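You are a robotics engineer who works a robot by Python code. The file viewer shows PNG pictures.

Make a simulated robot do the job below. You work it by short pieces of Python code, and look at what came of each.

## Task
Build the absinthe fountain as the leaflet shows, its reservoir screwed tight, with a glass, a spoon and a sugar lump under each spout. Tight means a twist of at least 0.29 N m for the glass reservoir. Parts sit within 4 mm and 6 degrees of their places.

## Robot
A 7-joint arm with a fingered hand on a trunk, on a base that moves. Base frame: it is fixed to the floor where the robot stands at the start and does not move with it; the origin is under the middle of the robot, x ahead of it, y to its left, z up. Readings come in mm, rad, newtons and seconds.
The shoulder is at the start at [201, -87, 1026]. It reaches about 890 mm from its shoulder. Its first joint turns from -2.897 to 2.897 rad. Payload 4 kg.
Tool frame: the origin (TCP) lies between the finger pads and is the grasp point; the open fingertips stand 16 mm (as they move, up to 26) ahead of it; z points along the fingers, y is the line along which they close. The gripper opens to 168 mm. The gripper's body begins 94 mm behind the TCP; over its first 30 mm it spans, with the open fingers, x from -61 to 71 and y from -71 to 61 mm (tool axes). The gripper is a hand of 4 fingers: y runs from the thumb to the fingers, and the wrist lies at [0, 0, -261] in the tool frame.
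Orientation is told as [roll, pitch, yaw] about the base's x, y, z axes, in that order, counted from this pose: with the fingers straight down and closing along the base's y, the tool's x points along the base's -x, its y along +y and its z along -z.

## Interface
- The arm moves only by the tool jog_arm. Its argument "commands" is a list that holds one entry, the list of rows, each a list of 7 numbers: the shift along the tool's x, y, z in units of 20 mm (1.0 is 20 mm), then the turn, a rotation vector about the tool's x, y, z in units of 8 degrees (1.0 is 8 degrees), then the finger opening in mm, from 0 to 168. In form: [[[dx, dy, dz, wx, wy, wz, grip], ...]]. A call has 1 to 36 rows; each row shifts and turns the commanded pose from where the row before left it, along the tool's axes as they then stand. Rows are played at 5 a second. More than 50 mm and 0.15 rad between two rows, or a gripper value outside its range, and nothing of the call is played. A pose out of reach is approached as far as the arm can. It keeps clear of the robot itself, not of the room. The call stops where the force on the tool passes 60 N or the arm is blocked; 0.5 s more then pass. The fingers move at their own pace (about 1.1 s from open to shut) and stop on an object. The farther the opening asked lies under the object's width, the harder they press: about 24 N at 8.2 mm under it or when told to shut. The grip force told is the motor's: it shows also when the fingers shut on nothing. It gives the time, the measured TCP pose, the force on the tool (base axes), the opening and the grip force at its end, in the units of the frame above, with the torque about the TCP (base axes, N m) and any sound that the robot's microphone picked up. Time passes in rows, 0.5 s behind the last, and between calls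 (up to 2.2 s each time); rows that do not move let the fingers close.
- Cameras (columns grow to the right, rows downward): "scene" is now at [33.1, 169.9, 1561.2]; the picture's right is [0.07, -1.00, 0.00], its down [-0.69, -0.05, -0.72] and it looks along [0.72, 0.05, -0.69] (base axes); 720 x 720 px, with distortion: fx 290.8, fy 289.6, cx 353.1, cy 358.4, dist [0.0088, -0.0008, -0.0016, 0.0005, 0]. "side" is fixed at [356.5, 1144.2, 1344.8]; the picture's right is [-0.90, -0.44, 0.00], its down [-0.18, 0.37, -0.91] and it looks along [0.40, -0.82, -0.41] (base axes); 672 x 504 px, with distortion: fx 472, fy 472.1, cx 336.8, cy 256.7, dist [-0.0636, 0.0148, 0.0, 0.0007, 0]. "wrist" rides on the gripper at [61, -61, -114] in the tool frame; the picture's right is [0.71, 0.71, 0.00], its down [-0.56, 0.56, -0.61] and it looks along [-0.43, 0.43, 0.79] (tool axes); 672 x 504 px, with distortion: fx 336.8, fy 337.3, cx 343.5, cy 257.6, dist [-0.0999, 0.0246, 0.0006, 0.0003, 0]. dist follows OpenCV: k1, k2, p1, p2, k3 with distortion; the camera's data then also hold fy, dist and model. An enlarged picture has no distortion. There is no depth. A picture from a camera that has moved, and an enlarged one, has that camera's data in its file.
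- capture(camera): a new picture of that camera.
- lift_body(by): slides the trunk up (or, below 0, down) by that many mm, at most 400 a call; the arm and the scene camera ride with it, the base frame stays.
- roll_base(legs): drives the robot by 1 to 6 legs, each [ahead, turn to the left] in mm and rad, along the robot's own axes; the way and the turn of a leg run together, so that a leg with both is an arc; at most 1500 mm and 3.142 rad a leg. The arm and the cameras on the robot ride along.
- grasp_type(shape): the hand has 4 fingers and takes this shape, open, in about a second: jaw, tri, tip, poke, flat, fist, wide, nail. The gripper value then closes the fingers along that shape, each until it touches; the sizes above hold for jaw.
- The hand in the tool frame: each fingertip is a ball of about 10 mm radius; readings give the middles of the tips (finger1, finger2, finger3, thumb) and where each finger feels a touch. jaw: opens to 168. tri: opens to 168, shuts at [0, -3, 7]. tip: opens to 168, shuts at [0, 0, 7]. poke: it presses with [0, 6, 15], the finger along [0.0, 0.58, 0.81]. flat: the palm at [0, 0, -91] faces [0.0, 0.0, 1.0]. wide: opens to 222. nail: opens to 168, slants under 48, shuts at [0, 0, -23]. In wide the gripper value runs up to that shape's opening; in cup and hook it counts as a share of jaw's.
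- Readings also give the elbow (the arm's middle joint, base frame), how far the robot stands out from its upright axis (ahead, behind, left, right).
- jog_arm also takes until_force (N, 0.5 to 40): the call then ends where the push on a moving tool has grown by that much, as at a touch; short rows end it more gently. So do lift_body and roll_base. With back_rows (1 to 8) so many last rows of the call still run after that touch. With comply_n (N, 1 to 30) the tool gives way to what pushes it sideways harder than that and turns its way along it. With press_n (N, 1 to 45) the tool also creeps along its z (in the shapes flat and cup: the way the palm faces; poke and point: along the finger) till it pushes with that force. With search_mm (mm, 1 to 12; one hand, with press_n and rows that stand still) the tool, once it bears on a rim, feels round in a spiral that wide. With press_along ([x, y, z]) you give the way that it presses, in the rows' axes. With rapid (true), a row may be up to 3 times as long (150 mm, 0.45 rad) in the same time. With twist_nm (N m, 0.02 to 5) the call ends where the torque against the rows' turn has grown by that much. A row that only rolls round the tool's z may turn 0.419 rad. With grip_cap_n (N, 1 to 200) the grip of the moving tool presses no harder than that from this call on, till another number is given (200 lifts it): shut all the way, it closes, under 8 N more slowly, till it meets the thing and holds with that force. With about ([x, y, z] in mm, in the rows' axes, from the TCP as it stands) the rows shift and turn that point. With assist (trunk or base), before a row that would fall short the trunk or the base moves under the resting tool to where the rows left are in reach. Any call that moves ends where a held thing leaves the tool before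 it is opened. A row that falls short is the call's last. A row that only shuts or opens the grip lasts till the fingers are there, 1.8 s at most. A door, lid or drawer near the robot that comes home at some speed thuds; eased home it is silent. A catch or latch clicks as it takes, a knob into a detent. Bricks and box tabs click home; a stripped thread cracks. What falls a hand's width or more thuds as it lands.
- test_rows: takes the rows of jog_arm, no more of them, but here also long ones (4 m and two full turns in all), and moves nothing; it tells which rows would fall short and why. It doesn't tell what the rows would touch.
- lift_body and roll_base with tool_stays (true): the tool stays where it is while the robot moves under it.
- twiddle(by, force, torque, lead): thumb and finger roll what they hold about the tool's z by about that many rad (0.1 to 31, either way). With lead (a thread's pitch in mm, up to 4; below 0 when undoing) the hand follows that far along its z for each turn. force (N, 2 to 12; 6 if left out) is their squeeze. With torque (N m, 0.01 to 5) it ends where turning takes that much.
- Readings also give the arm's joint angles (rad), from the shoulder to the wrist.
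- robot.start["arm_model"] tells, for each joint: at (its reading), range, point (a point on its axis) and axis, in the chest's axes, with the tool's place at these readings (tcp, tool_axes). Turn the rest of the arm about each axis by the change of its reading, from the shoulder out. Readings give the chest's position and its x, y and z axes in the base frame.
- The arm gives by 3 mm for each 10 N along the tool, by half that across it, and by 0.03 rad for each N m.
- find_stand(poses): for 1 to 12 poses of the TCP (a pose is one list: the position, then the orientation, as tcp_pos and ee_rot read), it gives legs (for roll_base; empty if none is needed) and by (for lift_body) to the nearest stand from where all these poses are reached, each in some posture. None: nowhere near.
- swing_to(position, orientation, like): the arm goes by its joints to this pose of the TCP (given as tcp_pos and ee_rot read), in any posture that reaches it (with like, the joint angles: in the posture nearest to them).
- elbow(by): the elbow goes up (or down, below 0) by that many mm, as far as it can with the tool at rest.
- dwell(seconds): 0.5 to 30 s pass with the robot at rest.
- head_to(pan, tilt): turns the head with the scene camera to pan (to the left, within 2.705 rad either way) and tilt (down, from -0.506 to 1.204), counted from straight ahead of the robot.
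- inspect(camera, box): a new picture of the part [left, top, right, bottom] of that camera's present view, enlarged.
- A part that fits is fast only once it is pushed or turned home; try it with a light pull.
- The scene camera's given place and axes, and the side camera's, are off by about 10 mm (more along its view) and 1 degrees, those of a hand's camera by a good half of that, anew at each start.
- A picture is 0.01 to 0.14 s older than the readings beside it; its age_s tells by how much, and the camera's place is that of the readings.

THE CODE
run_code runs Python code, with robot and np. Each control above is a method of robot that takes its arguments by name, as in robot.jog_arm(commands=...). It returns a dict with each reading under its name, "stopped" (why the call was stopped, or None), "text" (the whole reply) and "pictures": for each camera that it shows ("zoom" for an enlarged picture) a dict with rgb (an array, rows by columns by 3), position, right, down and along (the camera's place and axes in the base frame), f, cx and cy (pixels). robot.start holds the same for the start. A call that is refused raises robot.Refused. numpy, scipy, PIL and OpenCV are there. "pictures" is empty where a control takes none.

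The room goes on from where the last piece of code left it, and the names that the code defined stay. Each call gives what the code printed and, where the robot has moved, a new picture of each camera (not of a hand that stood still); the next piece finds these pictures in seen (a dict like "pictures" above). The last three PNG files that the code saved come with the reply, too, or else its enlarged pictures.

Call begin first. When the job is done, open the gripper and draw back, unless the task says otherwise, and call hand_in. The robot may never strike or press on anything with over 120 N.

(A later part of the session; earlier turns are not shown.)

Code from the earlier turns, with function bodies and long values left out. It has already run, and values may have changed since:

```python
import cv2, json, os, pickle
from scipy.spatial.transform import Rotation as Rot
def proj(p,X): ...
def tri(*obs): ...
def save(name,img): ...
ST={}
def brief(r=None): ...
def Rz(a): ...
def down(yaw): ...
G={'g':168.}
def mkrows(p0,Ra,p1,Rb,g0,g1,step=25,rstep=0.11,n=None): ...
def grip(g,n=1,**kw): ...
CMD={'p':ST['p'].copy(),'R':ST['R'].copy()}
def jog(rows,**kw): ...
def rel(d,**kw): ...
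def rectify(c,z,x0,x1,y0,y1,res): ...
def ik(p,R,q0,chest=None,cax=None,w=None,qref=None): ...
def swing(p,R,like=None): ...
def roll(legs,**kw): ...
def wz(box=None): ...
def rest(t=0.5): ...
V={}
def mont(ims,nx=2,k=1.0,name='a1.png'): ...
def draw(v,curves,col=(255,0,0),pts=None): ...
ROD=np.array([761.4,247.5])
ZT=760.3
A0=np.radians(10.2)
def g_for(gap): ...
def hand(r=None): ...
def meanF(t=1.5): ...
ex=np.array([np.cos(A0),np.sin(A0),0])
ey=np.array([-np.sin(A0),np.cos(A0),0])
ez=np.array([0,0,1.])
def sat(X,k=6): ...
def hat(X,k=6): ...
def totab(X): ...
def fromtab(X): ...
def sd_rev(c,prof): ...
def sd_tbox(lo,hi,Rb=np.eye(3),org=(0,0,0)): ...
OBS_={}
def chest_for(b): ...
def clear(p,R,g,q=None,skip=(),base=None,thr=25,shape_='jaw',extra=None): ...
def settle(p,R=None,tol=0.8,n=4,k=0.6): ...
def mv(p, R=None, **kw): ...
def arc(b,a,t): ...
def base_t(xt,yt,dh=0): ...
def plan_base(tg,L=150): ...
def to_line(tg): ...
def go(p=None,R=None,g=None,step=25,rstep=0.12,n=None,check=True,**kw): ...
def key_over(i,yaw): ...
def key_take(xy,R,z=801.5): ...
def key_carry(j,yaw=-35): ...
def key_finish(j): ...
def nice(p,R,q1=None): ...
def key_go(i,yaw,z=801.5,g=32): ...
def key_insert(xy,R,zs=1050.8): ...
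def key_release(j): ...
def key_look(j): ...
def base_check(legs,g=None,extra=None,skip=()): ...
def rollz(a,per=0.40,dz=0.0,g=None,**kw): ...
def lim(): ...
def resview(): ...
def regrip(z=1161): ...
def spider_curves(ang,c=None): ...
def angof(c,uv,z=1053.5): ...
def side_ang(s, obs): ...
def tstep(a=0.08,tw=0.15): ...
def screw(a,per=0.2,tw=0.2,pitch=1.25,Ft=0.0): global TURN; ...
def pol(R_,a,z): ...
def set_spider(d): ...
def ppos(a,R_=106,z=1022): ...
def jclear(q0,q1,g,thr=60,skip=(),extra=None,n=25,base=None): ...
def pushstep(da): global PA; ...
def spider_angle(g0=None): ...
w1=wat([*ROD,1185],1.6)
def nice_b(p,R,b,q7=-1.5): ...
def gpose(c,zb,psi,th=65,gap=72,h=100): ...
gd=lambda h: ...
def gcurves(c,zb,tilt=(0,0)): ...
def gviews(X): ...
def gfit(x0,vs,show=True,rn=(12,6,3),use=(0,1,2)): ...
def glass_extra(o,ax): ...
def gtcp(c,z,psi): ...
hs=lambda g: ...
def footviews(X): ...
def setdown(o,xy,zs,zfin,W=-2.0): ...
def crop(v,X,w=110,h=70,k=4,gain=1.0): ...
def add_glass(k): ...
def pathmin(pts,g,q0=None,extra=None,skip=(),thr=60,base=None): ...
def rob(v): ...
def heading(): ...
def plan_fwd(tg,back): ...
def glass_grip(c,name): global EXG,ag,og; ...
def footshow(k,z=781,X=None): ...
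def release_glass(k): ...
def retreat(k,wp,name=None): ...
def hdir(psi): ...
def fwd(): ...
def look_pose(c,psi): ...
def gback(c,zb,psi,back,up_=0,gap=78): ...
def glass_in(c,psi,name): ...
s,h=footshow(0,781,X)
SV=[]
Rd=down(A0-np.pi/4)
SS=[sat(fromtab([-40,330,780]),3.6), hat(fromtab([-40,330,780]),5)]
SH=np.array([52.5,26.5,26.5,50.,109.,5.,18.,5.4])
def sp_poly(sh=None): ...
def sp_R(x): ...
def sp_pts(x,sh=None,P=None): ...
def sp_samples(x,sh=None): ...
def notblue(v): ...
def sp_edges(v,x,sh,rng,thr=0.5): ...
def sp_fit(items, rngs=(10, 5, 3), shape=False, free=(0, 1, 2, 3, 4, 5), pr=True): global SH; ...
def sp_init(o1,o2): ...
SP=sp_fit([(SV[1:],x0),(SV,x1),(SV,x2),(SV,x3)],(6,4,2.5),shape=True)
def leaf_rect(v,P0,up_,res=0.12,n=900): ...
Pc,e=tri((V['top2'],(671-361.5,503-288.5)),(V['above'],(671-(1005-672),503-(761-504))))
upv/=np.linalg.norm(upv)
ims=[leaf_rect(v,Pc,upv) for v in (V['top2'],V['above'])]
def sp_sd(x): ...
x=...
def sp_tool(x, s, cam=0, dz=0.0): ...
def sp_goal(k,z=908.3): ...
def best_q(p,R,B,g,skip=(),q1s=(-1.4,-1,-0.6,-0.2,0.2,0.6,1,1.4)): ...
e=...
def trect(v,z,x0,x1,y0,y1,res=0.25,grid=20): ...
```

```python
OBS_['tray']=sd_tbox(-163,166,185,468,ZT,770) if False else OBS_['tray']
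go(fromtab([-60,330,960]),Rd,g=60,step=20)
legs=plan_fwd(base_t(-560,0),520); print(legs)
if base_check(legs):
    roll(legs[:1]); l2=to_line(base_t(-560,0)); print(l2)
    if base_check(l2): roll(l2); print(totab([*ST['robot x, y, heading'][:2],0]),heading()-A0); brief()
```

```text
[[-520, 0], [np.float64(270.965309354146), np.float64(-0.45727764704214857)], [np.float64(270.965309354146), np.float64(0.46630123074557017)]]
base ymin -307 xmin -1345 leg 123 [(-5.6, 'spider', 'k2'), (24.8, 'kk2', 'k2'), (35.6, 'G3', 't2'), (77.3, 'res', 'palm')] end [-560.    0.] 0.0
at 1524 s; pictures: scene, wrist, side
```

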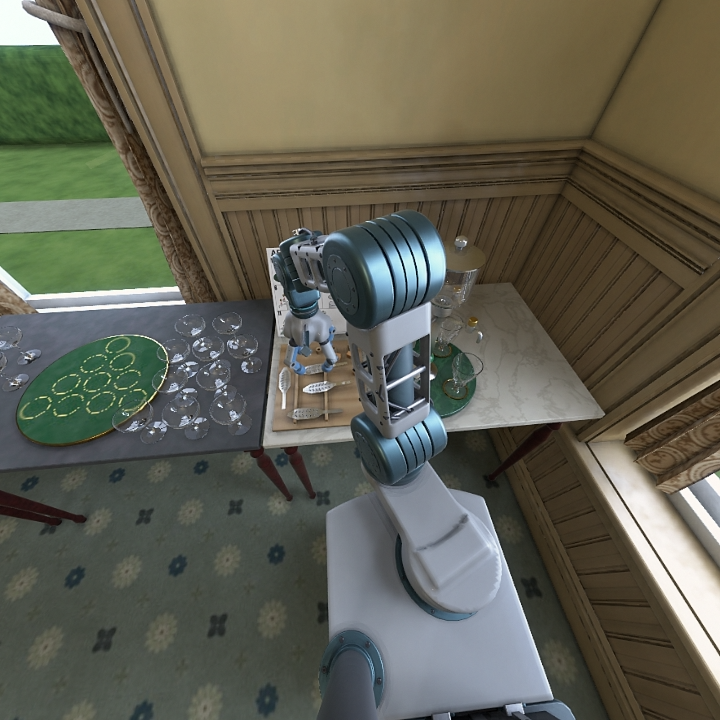

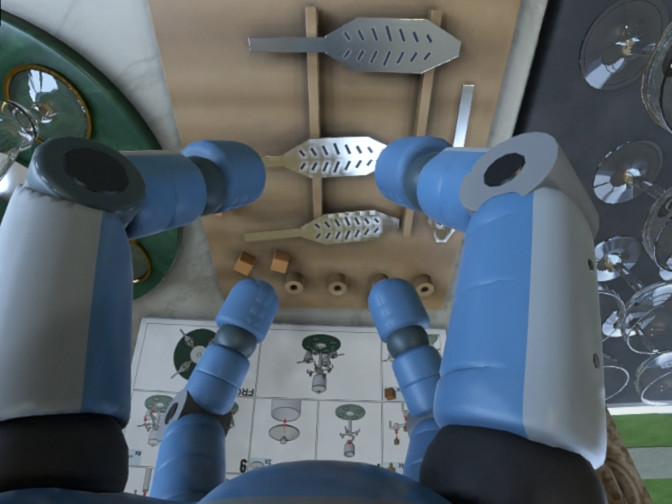

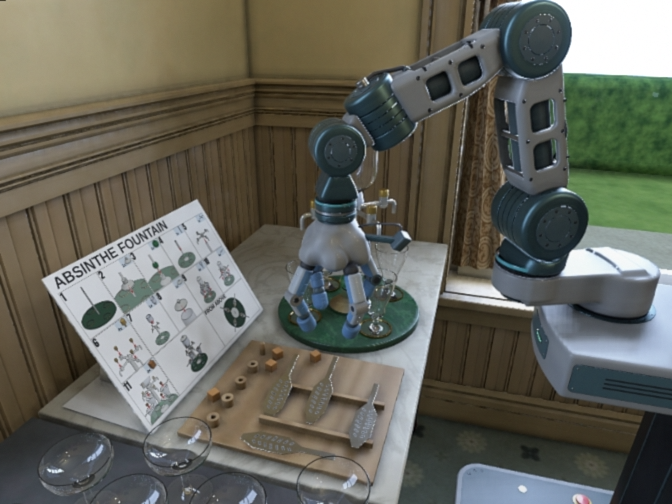

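```python
OBS_['tray']=sd_tbox([-163,183,ZT],[166,468,770]); OBS_['railR']=sd_tbox([-146,309.5,770],[48,317.5,780]); OBS_['railL']=sd_tbox([-146,399.5,770],[48,407.5,780])
for i,y_ in enumerate((282,332,381,431)): OBS_['hold%d'%i]=sd_rev(fromtab([117,y_,770]),[(11,0),(11,17)])
legs=plan_fwd(base_t(-790,0),680); print(legs)
if base_check(legs):
    roll(legs[:1]); l2=to_line(base_t(-790,0)); print(l2)
    if base_check(l2):
        roll(l2); print(totab([*ST['robot x, y, heading'][:2],0]),heading()-A0); brief()
        p,R=sp_tool(SP[0],92,0); R=down(A0+np.radians(-90-225)); pw=np.r_[p[:2],900]-fwd()*230+ey*30
        q,e=nice(pw,R); print(q,e,totab(pw))
        if jclear(ST['joint angles'],q,40,thr=150)>80:
            swing(pw,R,q); grip(40,1); l2=to_line(base_t(-560,0)); print(l2)
            if base_check(l2): roll(l2); print(totab([*ST['robot x, y, heading'][:2],0]),heading()-A0); brief()
```

```text
[[-680, 0], [np.float64(237.71106053884202), np.float64(-0.5327960933138198)], [np.float64(237.71106053884202), np.float64(0.5418196770172413)]]
base ymin -315 xmin -1505 leg 123 [] end [-790.   -0.] -0.0
base [-485.1, 151.7, 0.165]
[[np.float64(238.31363538048055), np.float64(-0.524011142206529)], [np.float64(238.31363538048055), np.float64(0.5370347259099506)]]
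base ymin -315 xmin -1507 leg 374 [] end [-790.    0.] 0.0
base [-16.7, 105.0, 0.174]
[-791.04   -2.46    0.  ] -0.004023583703421624
t 1531.4 tcp [440.6 402.8 959.9] rot [0.001, 0.002, -0.601] F [-0.1 -0.1  0.3] M [0.0, 0.0, 0.01] w 60.0 gf 0.1 q [-0.41, -0.05, 0.14, 2.06, -0.0, 0.95, -0.32] 
[-0.7   0.    0.27  2.13  0.    0.75 -1.66] 2.22563972885878e-06 [-353.03  311.49  900.  ]
jclear []
[[np.float64(115.52828753089902), np.float64(0.027314582378488498)], [np.float64(115.52828753089902), np.float64(-0.02329099867506687)]]
base ymin -274 xmin -1052 leg 191 [] end [-560.    0.] 0.0
base [210.3, 151.0, 0.179]
[-559.48    2.62    0.  ] 0.0009764162965783807
t 1536.5 tcp [587.1 536.1 899.2] rot [0.003, -0.002, 0.963] F [-0.6  0.2  0.2] M [0.02, 0.0, 0.01] w 39.2 gf 0.1 q [-0.67, -0.03, 0.26, 2.13, -0.0, 0.74, -1.65]
at 1536 s; pictures: scene, wrist, side
```

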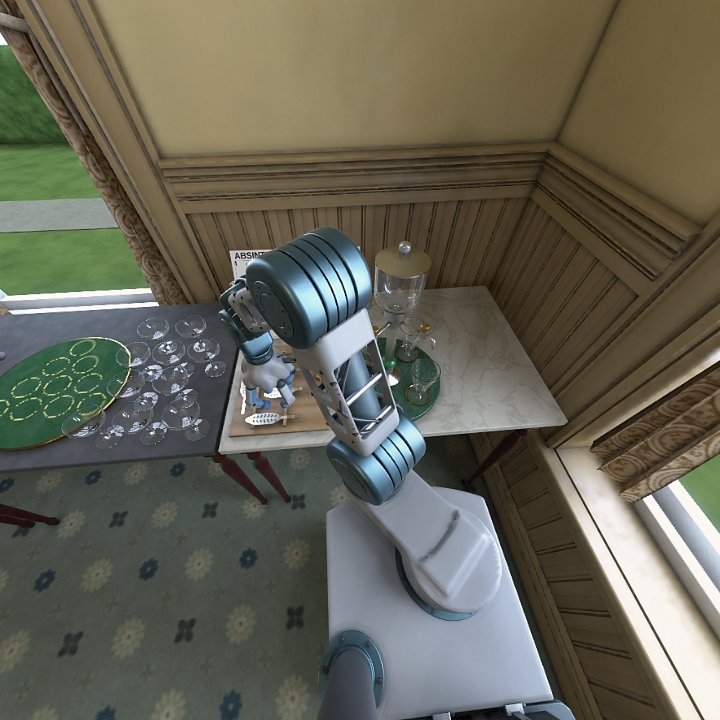

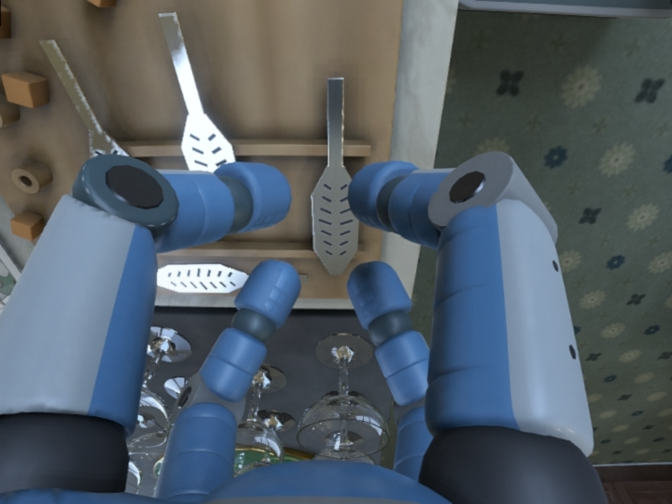

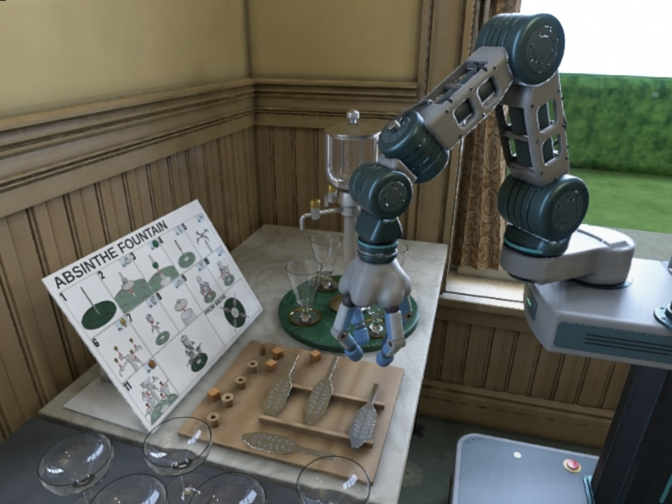

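```python
rest(0.3); w1=wz([200,50,470,290])
x=SP[0].copy(); x[4:]=0
p,R=sp_tool(x,95.5,0); print(pathmin([(ST['p'],ST['R']),(p+ez*35,R),(p,R)],g_for(20),skip=('sp0',),thr=50))
go(p+ez*35,R,g=g_for(20),step=12); settle(p+ez*35,R,tol=0.8,n=3); hand()
w2=wz([190,130,460,440]); s=sat(x[:3]+sp_R(x)@[30,0,0],5)
SP[0]=sp_fit([([w1,w2,s,SV[2],SV[3]],x)],(6,4,2.5),free=(0,1,2,3))[0]
print(sp_fit([([w1,w2],SP[0])],(4,2.5),free=(0,1,3)))
mont([draw(v,[sp_pts(SP[0])]) for v in (w1,w2,s)],2,1,'m.png')
```

```text
Traceback (most recent call last):
  File "code178", line 1, in <module>
    rest(0.3); w1=wz([200,50,470,290])
    ~~~~^^^^^
  File "code18", line 22, in rest
    def rest(t=0.5): return upd(robot.dwell(seconds=t))
                                ~~~~~~~~~~~^^^^^^^^^^^
Refused: 0.3 is not a number from 0.5 to 30
at 1536 s; pictures: none, as the robot has not moved
```

```python
w1=wz([200,50,470,290])
x=SP[0].copy(); x[4:]=0
p,R=sp_tool(x,95.5,0); print(pathmin([(ST['p'],ST['R']),(p+ez*35,R),(p,R)],g_for(20),skip=('sp0',),thr=50))
go(p+ez*35,R,g=g_for(20),step=12); settle(p+ez*35,R,tol=0.8,n=3); hand()
w2=wz([190,130,460,440]); s=sat(x[:3]+sp_R(x)@[30,0,0],5)
SP[0]=sp_fit([([w1,w2,s,SV[2],SV[3]],x)],(6,4,2.5),free=(0,1,2,3))[0]
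print(sp_fit([([w1,w2],SP[0])],(4,2.5),free=(0,1,3)))
mont([draw(v,[sp_pts(SP[0])]) for v in (w1,w2,s)],2,1,'m.png')
```

```text
([(0.8, 'tray', 't0'), (2.0, 'railR', 't1'), (10.5, 'table', 't0'), (34.9, 'sp1', 'f2'), (41.7, 'G3', 'cam')], np.float64(0.0), array([-0.62, -0.02,  0.56,  2.24,  0.  ,  0.34, -1.7 ]))
settled [ 1.45  0.23 -0.92] [-0.004, 0.003, 0.001]
w 37.2 gf 0.1 tips [[26.6, 0.1, 7.0], [0.3, 28.1, 5.6], [-27.0, 0.4, 7.0], [-0.1, -27.9, 6.2]] touch []
spoon tab [-122.37  372.35  785.2 ] yaw_t -90.5 pitch 0.0 roll 0.0
med px 0.77 295
spoon tab [-122.37  372.22  785.2 ] yaw_t -90.6 pitch 0.0 roll 0.0
med px 0.49 110
[array([575.05, 592.17, 785.2 ,  -1.4 ,   0.  ,   0.  ])]
at 1541 s; pictures: scene, wrist, side, m.png
```

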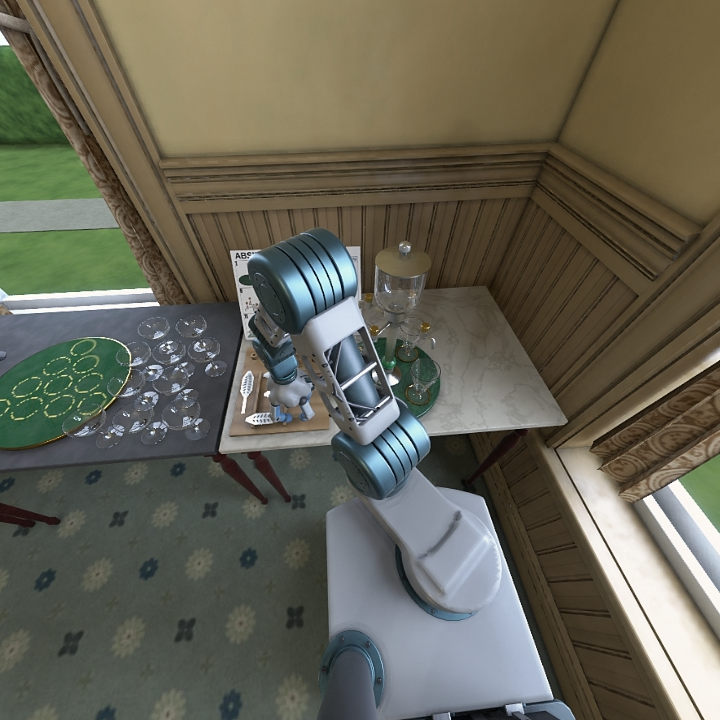

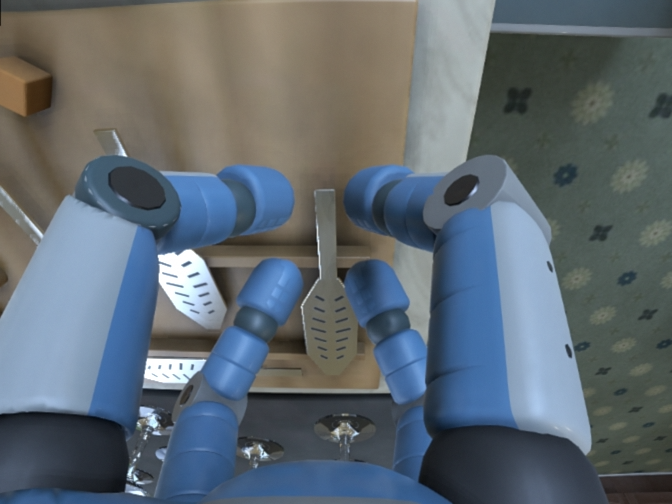

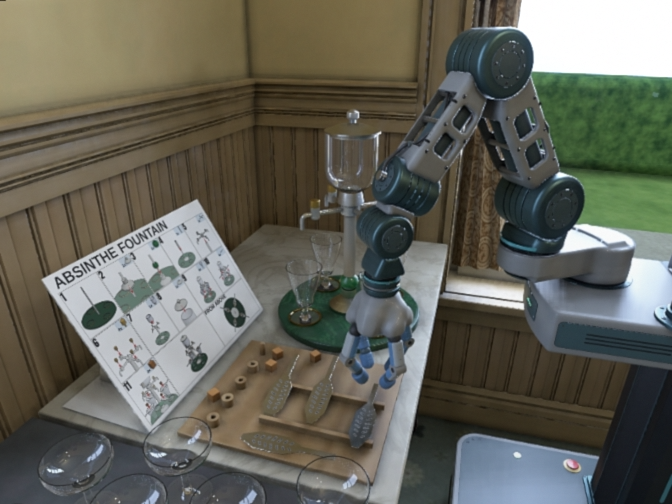

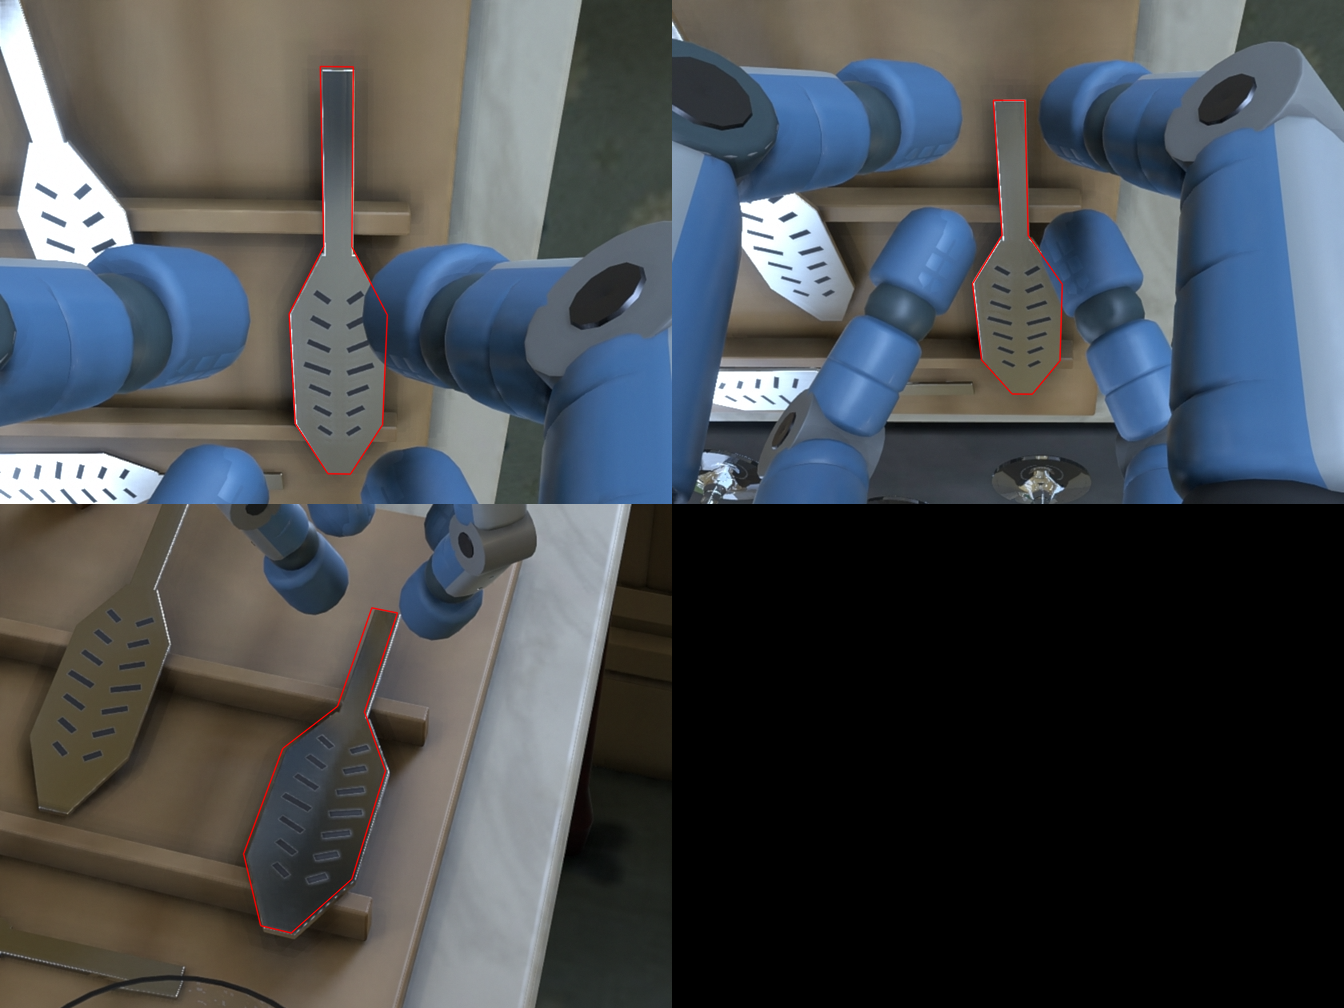

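```python
x=SP[0].copy(); x[2]=784.3
p,R=sp_tool(x,95.5,0); r=mv(p,R,step=3,until_force=3); settle(p,R,tol=0.7,n=3); print(meanF(0.6)); hand()
p2,_=sp_tool(x,91.5,0); d=p2-p
jog(mkrows(CMD['p'],CMD['R'],CMD['p']+d,CMD['R'],G['g'],g_for(13),n=3)+[[0,0,0,0,0,0,g_for(13)]]); settle(p2,R,tol=0.7,n=2); hand(); print(ST['force'])
w2=wz([230,160,410,390]); s=sat(x[:3]+sp_R(x)@[70,0,0],6)
mont([draw(v,[sp_pts(x)]) for v in (w2,s)],2,1,'m.png')
```

```text
settled [-0.55 -0.35 -0.4 ] [-0.002, -0.001, 0.001]
(array([-0.4, -0.5,  0.5]), array([ 0.02,  0.  , -0.01]))
w 37.2 gf 0.1 tips [[26.6, 0.1, 7.0], [0.3, 28.1, 5.6], [-27.0, 0.4, 7.0], [-0.1, -27.9, 6.2]] touch []
settled [0.07 1.59 0.8 ] [-0.002, -0.001, 0.001]
w 26.7 gf 0.1 tips [[22.5, -0.5, 7.6], [0.2, 23.3, 5.9], [-22.7, 0.9, 7.0], [0.4, -23.2, 6.6]] touch []
[0.7, 0.9, 0.6]
at 1549 s; pictures: scene, wrist, side, m.png
```

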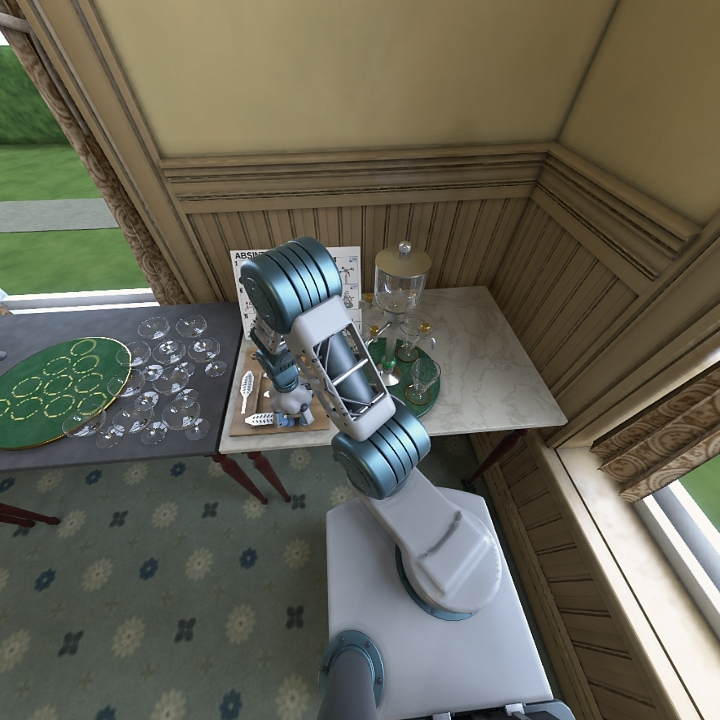

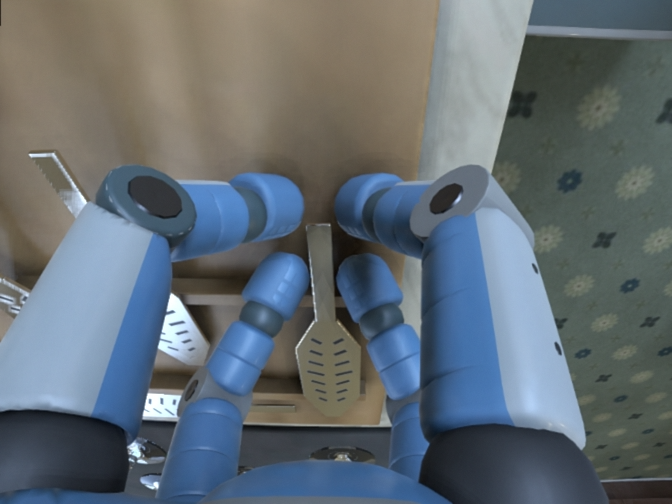

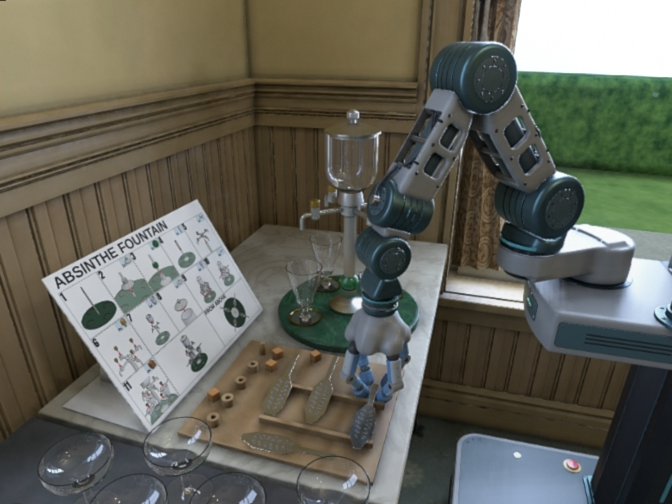

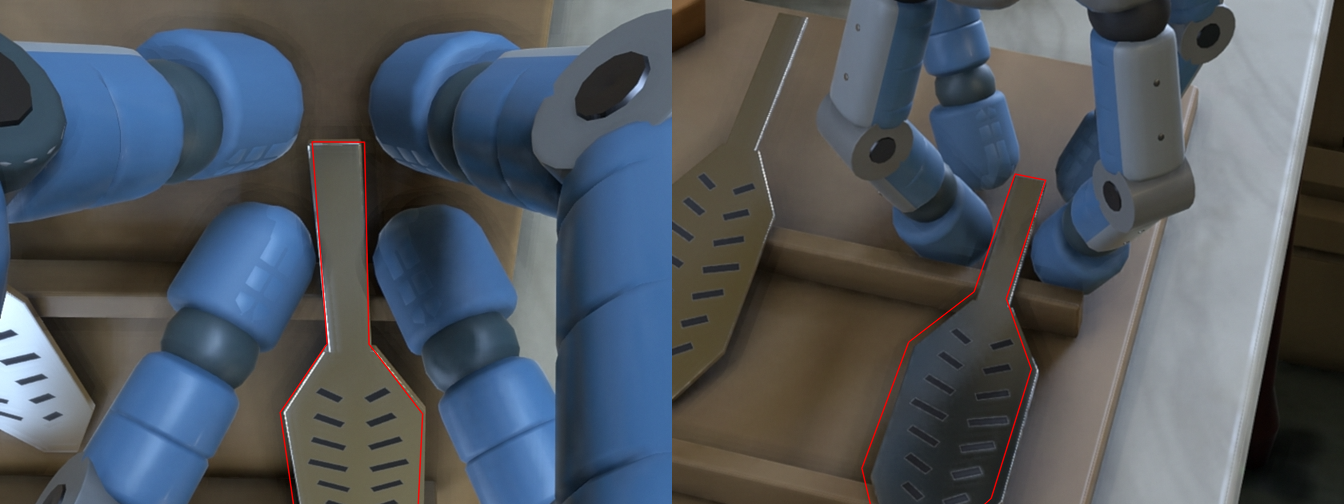

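```python
p3,_=sp_tool(x,87,0); d=p3-ST['p']; print(d)
jog(mkrows(CMD['p'],CMD['R'],CMD['p']+d,CMD['R'],G['g'],g_for(9.8),n=4)+[[0,0,0,0,0,0,g_for(9.8)]]*2); print(p3-ST['p'],meanF(0.6)); hand()
w2=wz([230,160,410,390]); s=sat(x[:3]+sp_R(x)@[70,0,0],6)
mont([draw(v,[sp_pts(x)]) for v in (w2,s)],2,1,'m.png')
```

```text
[-0.68  6.03  0.8 ]
[-2.38 -0.67 -0.2 ] (array([0.1, 0.5, 0.5]), array([0.  , 0.01, 0.  ]))
w 21.1 gf 0.0 tips [[21.1, 0.1, 5.9], [-0.2, 21.1, 6.2], [-20.6, 0.0, 7.0], [0.2, -19.9, 7.1]] touch []
at 1551 s; pictures: scene, wrist, side, m.png
```

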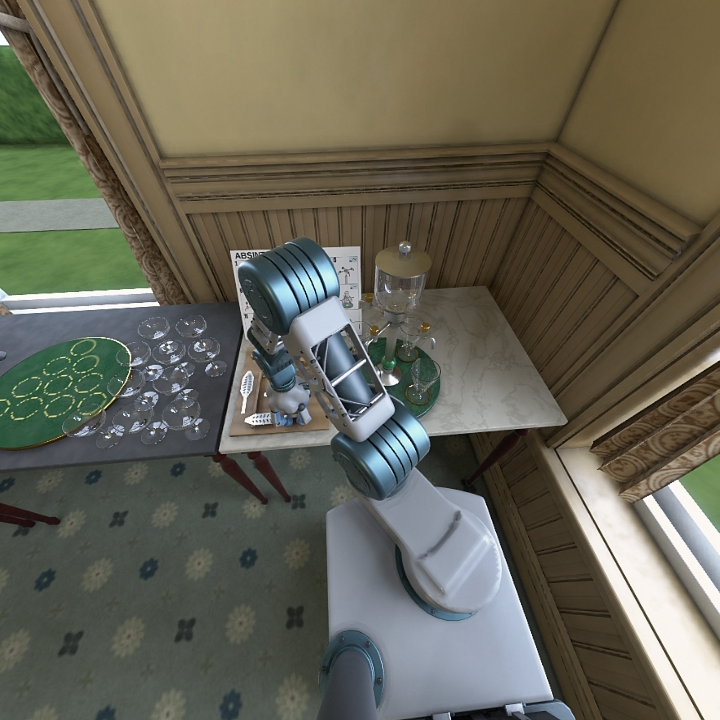

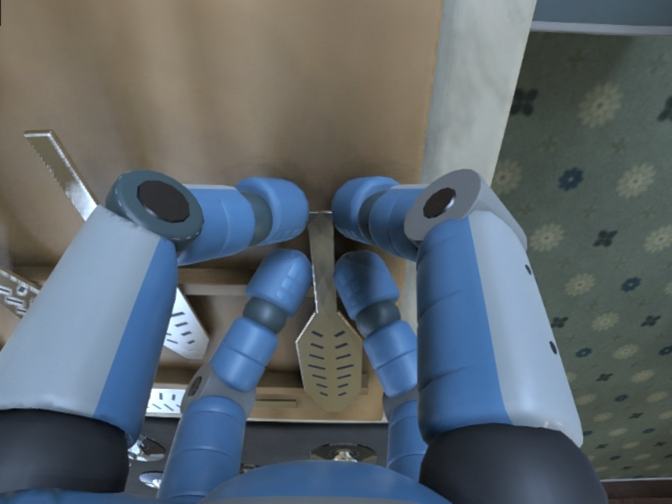

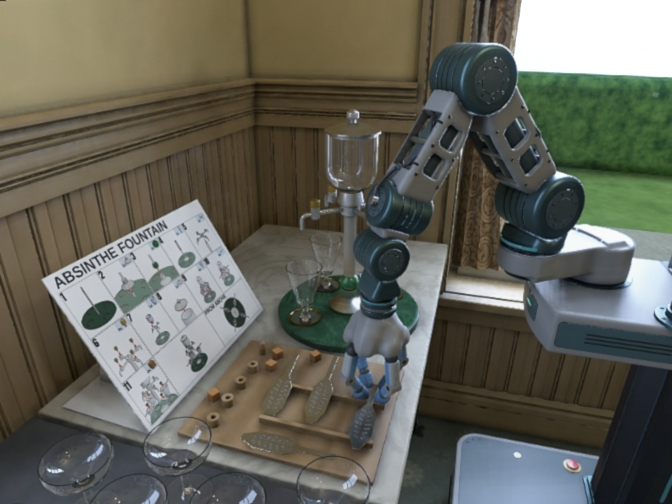

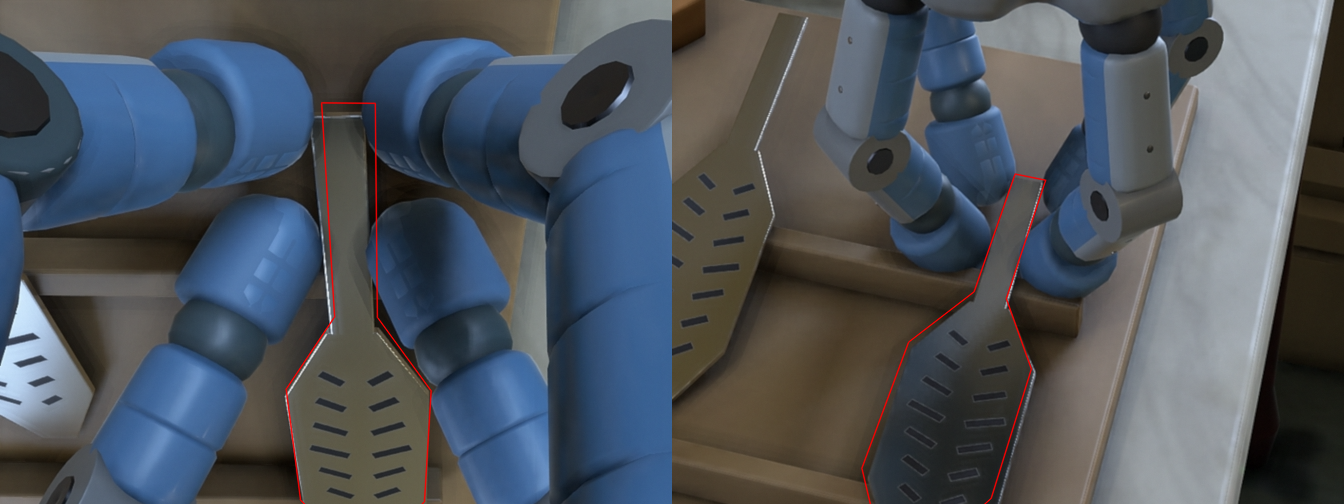

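```python
r=rel(ey*3.0,step=1,check=False,until_force=2.5); print(p3-ST['p'],meanF(0.8)); hand()
w2=wz([230,160,410,390]); s=sat(x[:3]+sp_R(x)@[70,0,0],6)
mont([draw(v,[sp_pts(x)]) for v in (w2,s)],2,1,'m.png')
```

```text
STOPPED stopped in row 3: the force on the tool changed by as much as was asked; the commanded pose now lies on the row's line, as far along as the tool got
[ 0.42 -1.97 -1.  ] (array([ 1.3, -0.4,  0.4]), array([ 0.05,  0.  , -0.03]))
w 21.1 gf 0.0 tips [[21.1, 0.1, 5.9], [-0.2, 21.1, 6.2], [-21.6, -0.5, 7.4], [0.2, -19.9, 7.1]] touch []
at 1553 s; pictures: scene, wrist, side, m.png
```

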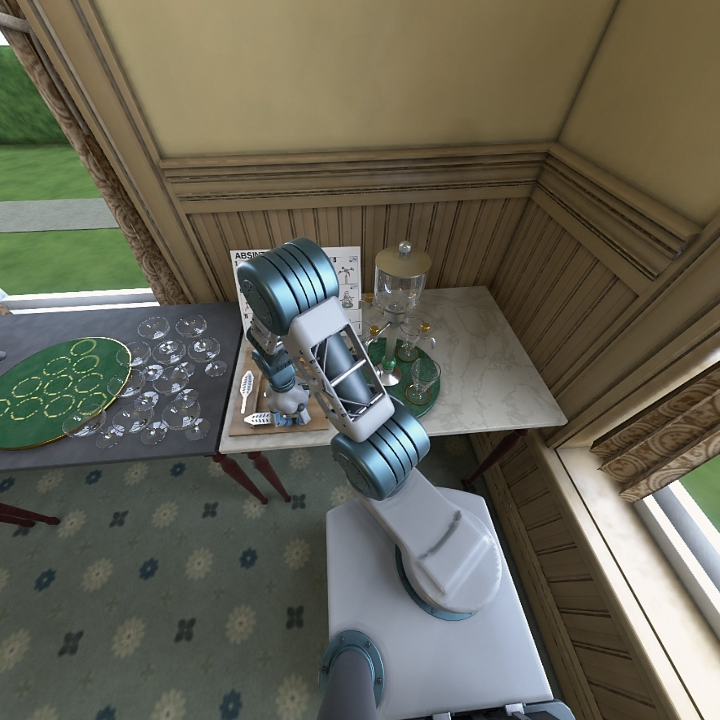

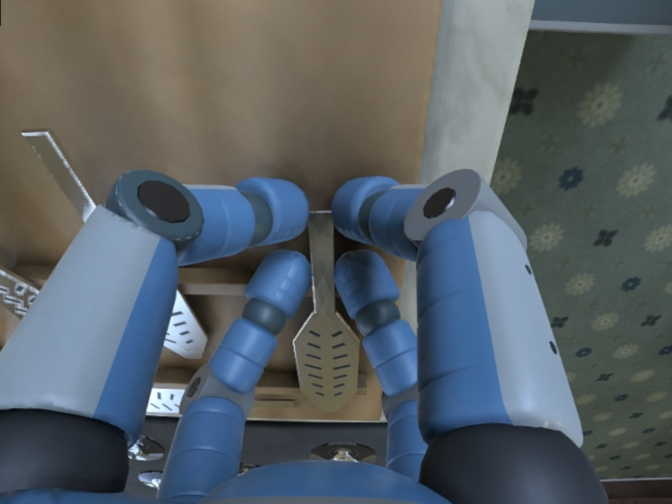

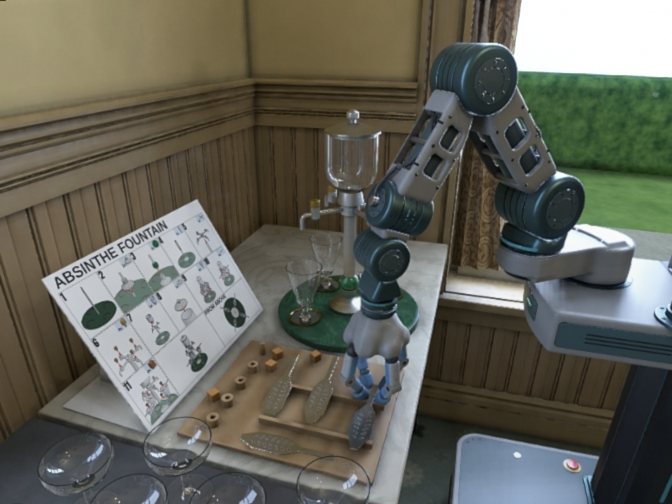

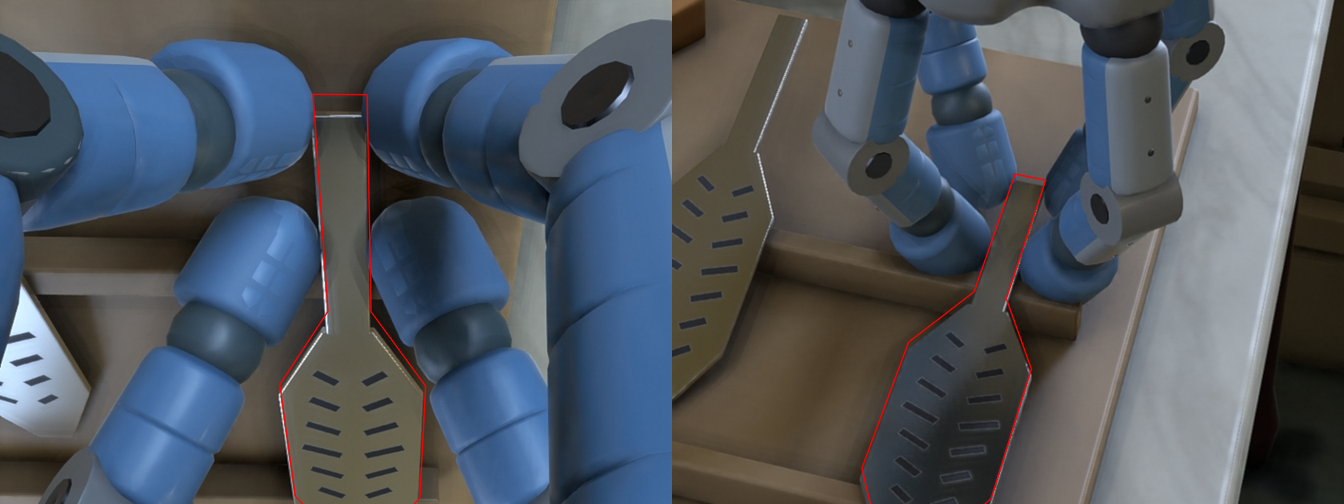

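```python
rel(-ey*1.0,step=1,check=False)
grip(15,3,grip_cap_n=8); hand(); print(ST['force'])
rel(-ey*11,step=2,check=False); hand(); print(meanF(0.6))
w2=wz([230,160,410,390]); s=sat(x[:3]+sp_R(x)@[70,0,0],6)
mont([draw(v,[sp_pts(x)]) for v in (w2,s)],2,1,'m.png')
```

```text
w 20.2 gf 7.9 tips [[16.7, 0.2, 6.3], [-0.3, 17.1, 5.8], [-17.0, -0.3, 5.6], [0.4, -17.1, 4.8]] touch ['touch: [[11.9, -5.4, 6.7], [-5.2, 11.8, 6.2], [-12.7, 5.4, 6.1], [4.8, -12.0, 5.0]]']
[1.0, -0.6, 0.7]
w 20.2 gf 8.1 tips [[16.7, 0.2, 6.3], [-0.3, 17.1, 5.8], [-17.0, -0.3, 5.6], [0.4, -17.1, 4.8]] touch ['touch: [[12.7, -4.6, 6.2], [-5.2, 12.4, 5.8], [-11.9, 4.9, 6.6], [5.5, -12.3, 4.6]]']
(array([-0.2, -0.1,  0.5]), array([ 0.02, -0.03,  0.01]))
at 1557 s; pictures: scene, wrist, side, m.png
```

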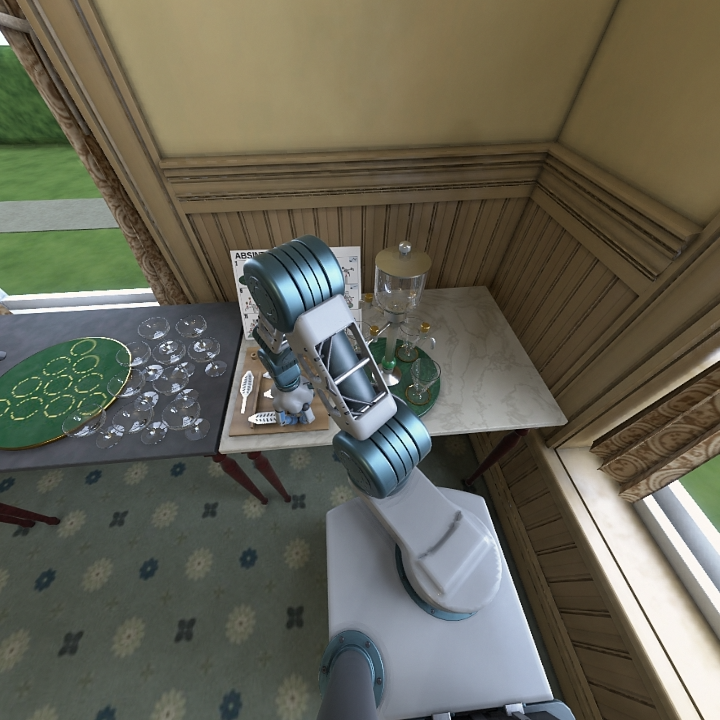

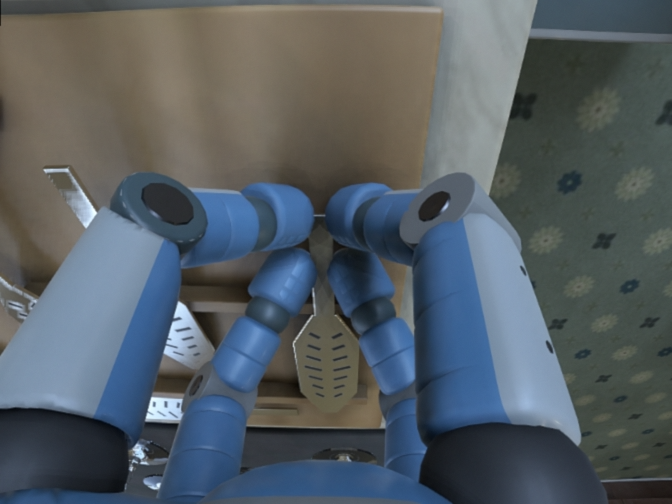

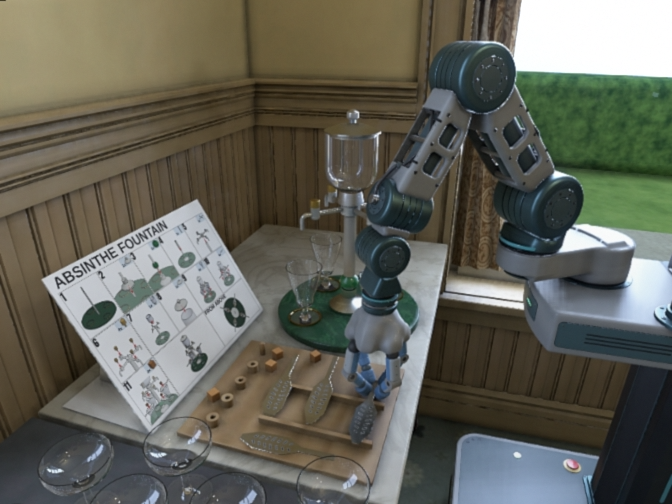

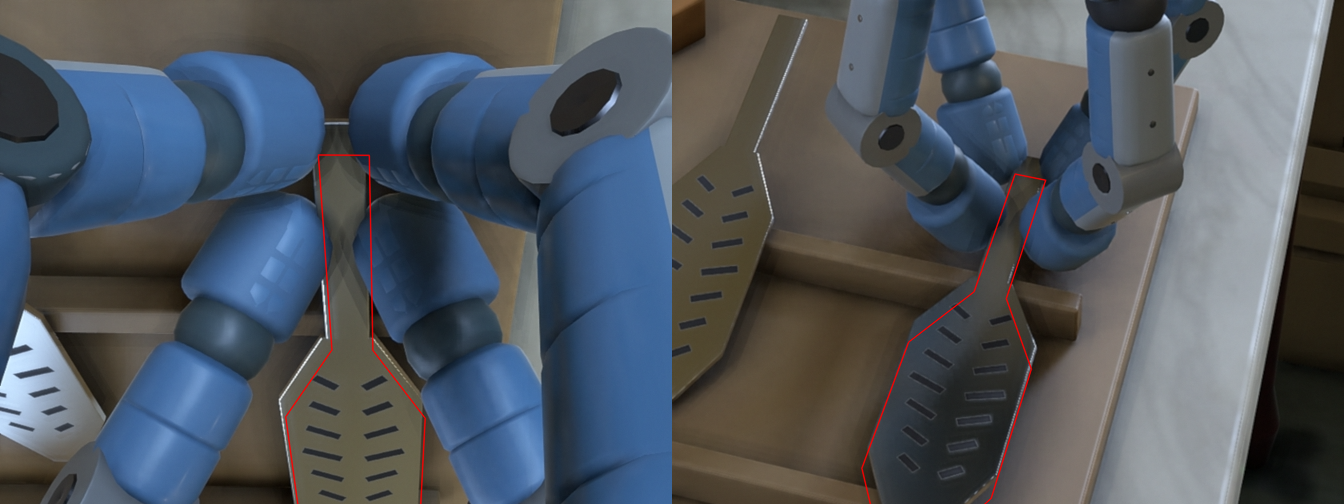

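```python
grip(g_for(14),3); p0=ST['p'].copy(); rel(ey*6.0,step=1.5,check=False); print(ST['p']-p0); hand()
grip(19,2); grip(10,3,grip_cap_n=12); hand(); print(ST['force'])
rel([0,0,15],step=3,check=False); hand(); print(meanF(0.8))
def sp_pred(): return np.r_[ST['p']+ST['R']@SO, sp_ang(ST['R']@SR)]
def sp_ang(Rs): 
    y,p_,r_=Rot.from_matrix(Rs).as_euler('ZYX'); return [y,-p_,r_]
def sp_hold(x): 
    global SO,SR
    SO=ST['R'].T@(x[:3]-ST['p']); SR=ST['R'].T@sp_R(x)
    T=SR.T@(np.array([0,0,6.])-SO); print('tips middle on spoon: s %.1f t %.1f n %.1f'%tuple(T))
x=np.r_[ST['p']+ST['R']@[0,0,5]-sp_R(SP[0])@[85,0,0],SP[0][3],0,0]
w2=wz([200,180,450,430]); s=sat(x[:3]+sp_R(x)@[30,0,0],6); h=hat(x[:3]+sp_R(x)@[30,0,0],6)
x=sp_fit([([w2,s,h],x)],(12,6,3))[0]; sp_hold(x)
mont([draw(w2,[sp_pts(x)]),draw(s,[sp_pts(x)]),draw(h,[sp_pts(x)])[100:604,24:]],2,1,'m.png')
```

```text
[-0.9  4.5 -2.6]
w 27.3 gf 0.0 tips [[22.8, -0.4, 5.3], [-0.4, 22.7, 5.8], [-22.7, 0.3, 7.2], [0.0, -23.0, 6.9]] touch []
w 22.5 gf 11.9 tips [[15.9, -0.1, 5.4], [0.1, 16.3, 5.9], [-16.8, 0.4, 4.6], [-0.1, -17.3, 5.0]] touch ['touch: [[11.6, -4.6, 4.7], [-4.9, 11.3, 5.0], [-12.7, 5.2, 5.4], [5.0, -12.1, 5.1]]']
[0.0, -0.4, -0.4]
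w 22.7 gf 12.2 tips [[15.9, -0.1, 5.4], [0.1, 16.3, 5.9], [-16.8, 0.4, 4.6], [-0.7, -17.0, 4.0]] touch ['touch: [[12.0, -4.7, 5.4], [-5.5, 13.0, 5.2], [-12.4, 4.7, 4.3], [4.9, -11.3, 4.1]]']
(array([-0.7, -0.1, -0.1]), array([-0.01,  0.02,  0.  ]))
spoon tab [-121.8   365.45  799.58] yaw_t -90.1 pitch 2.5 roll 0.2
med px 0.62 120
tips middle on spoon: s 85.5 t 0.0 n -3.0
at 1564 s; pictures: scene, wrist, side, m.png
```

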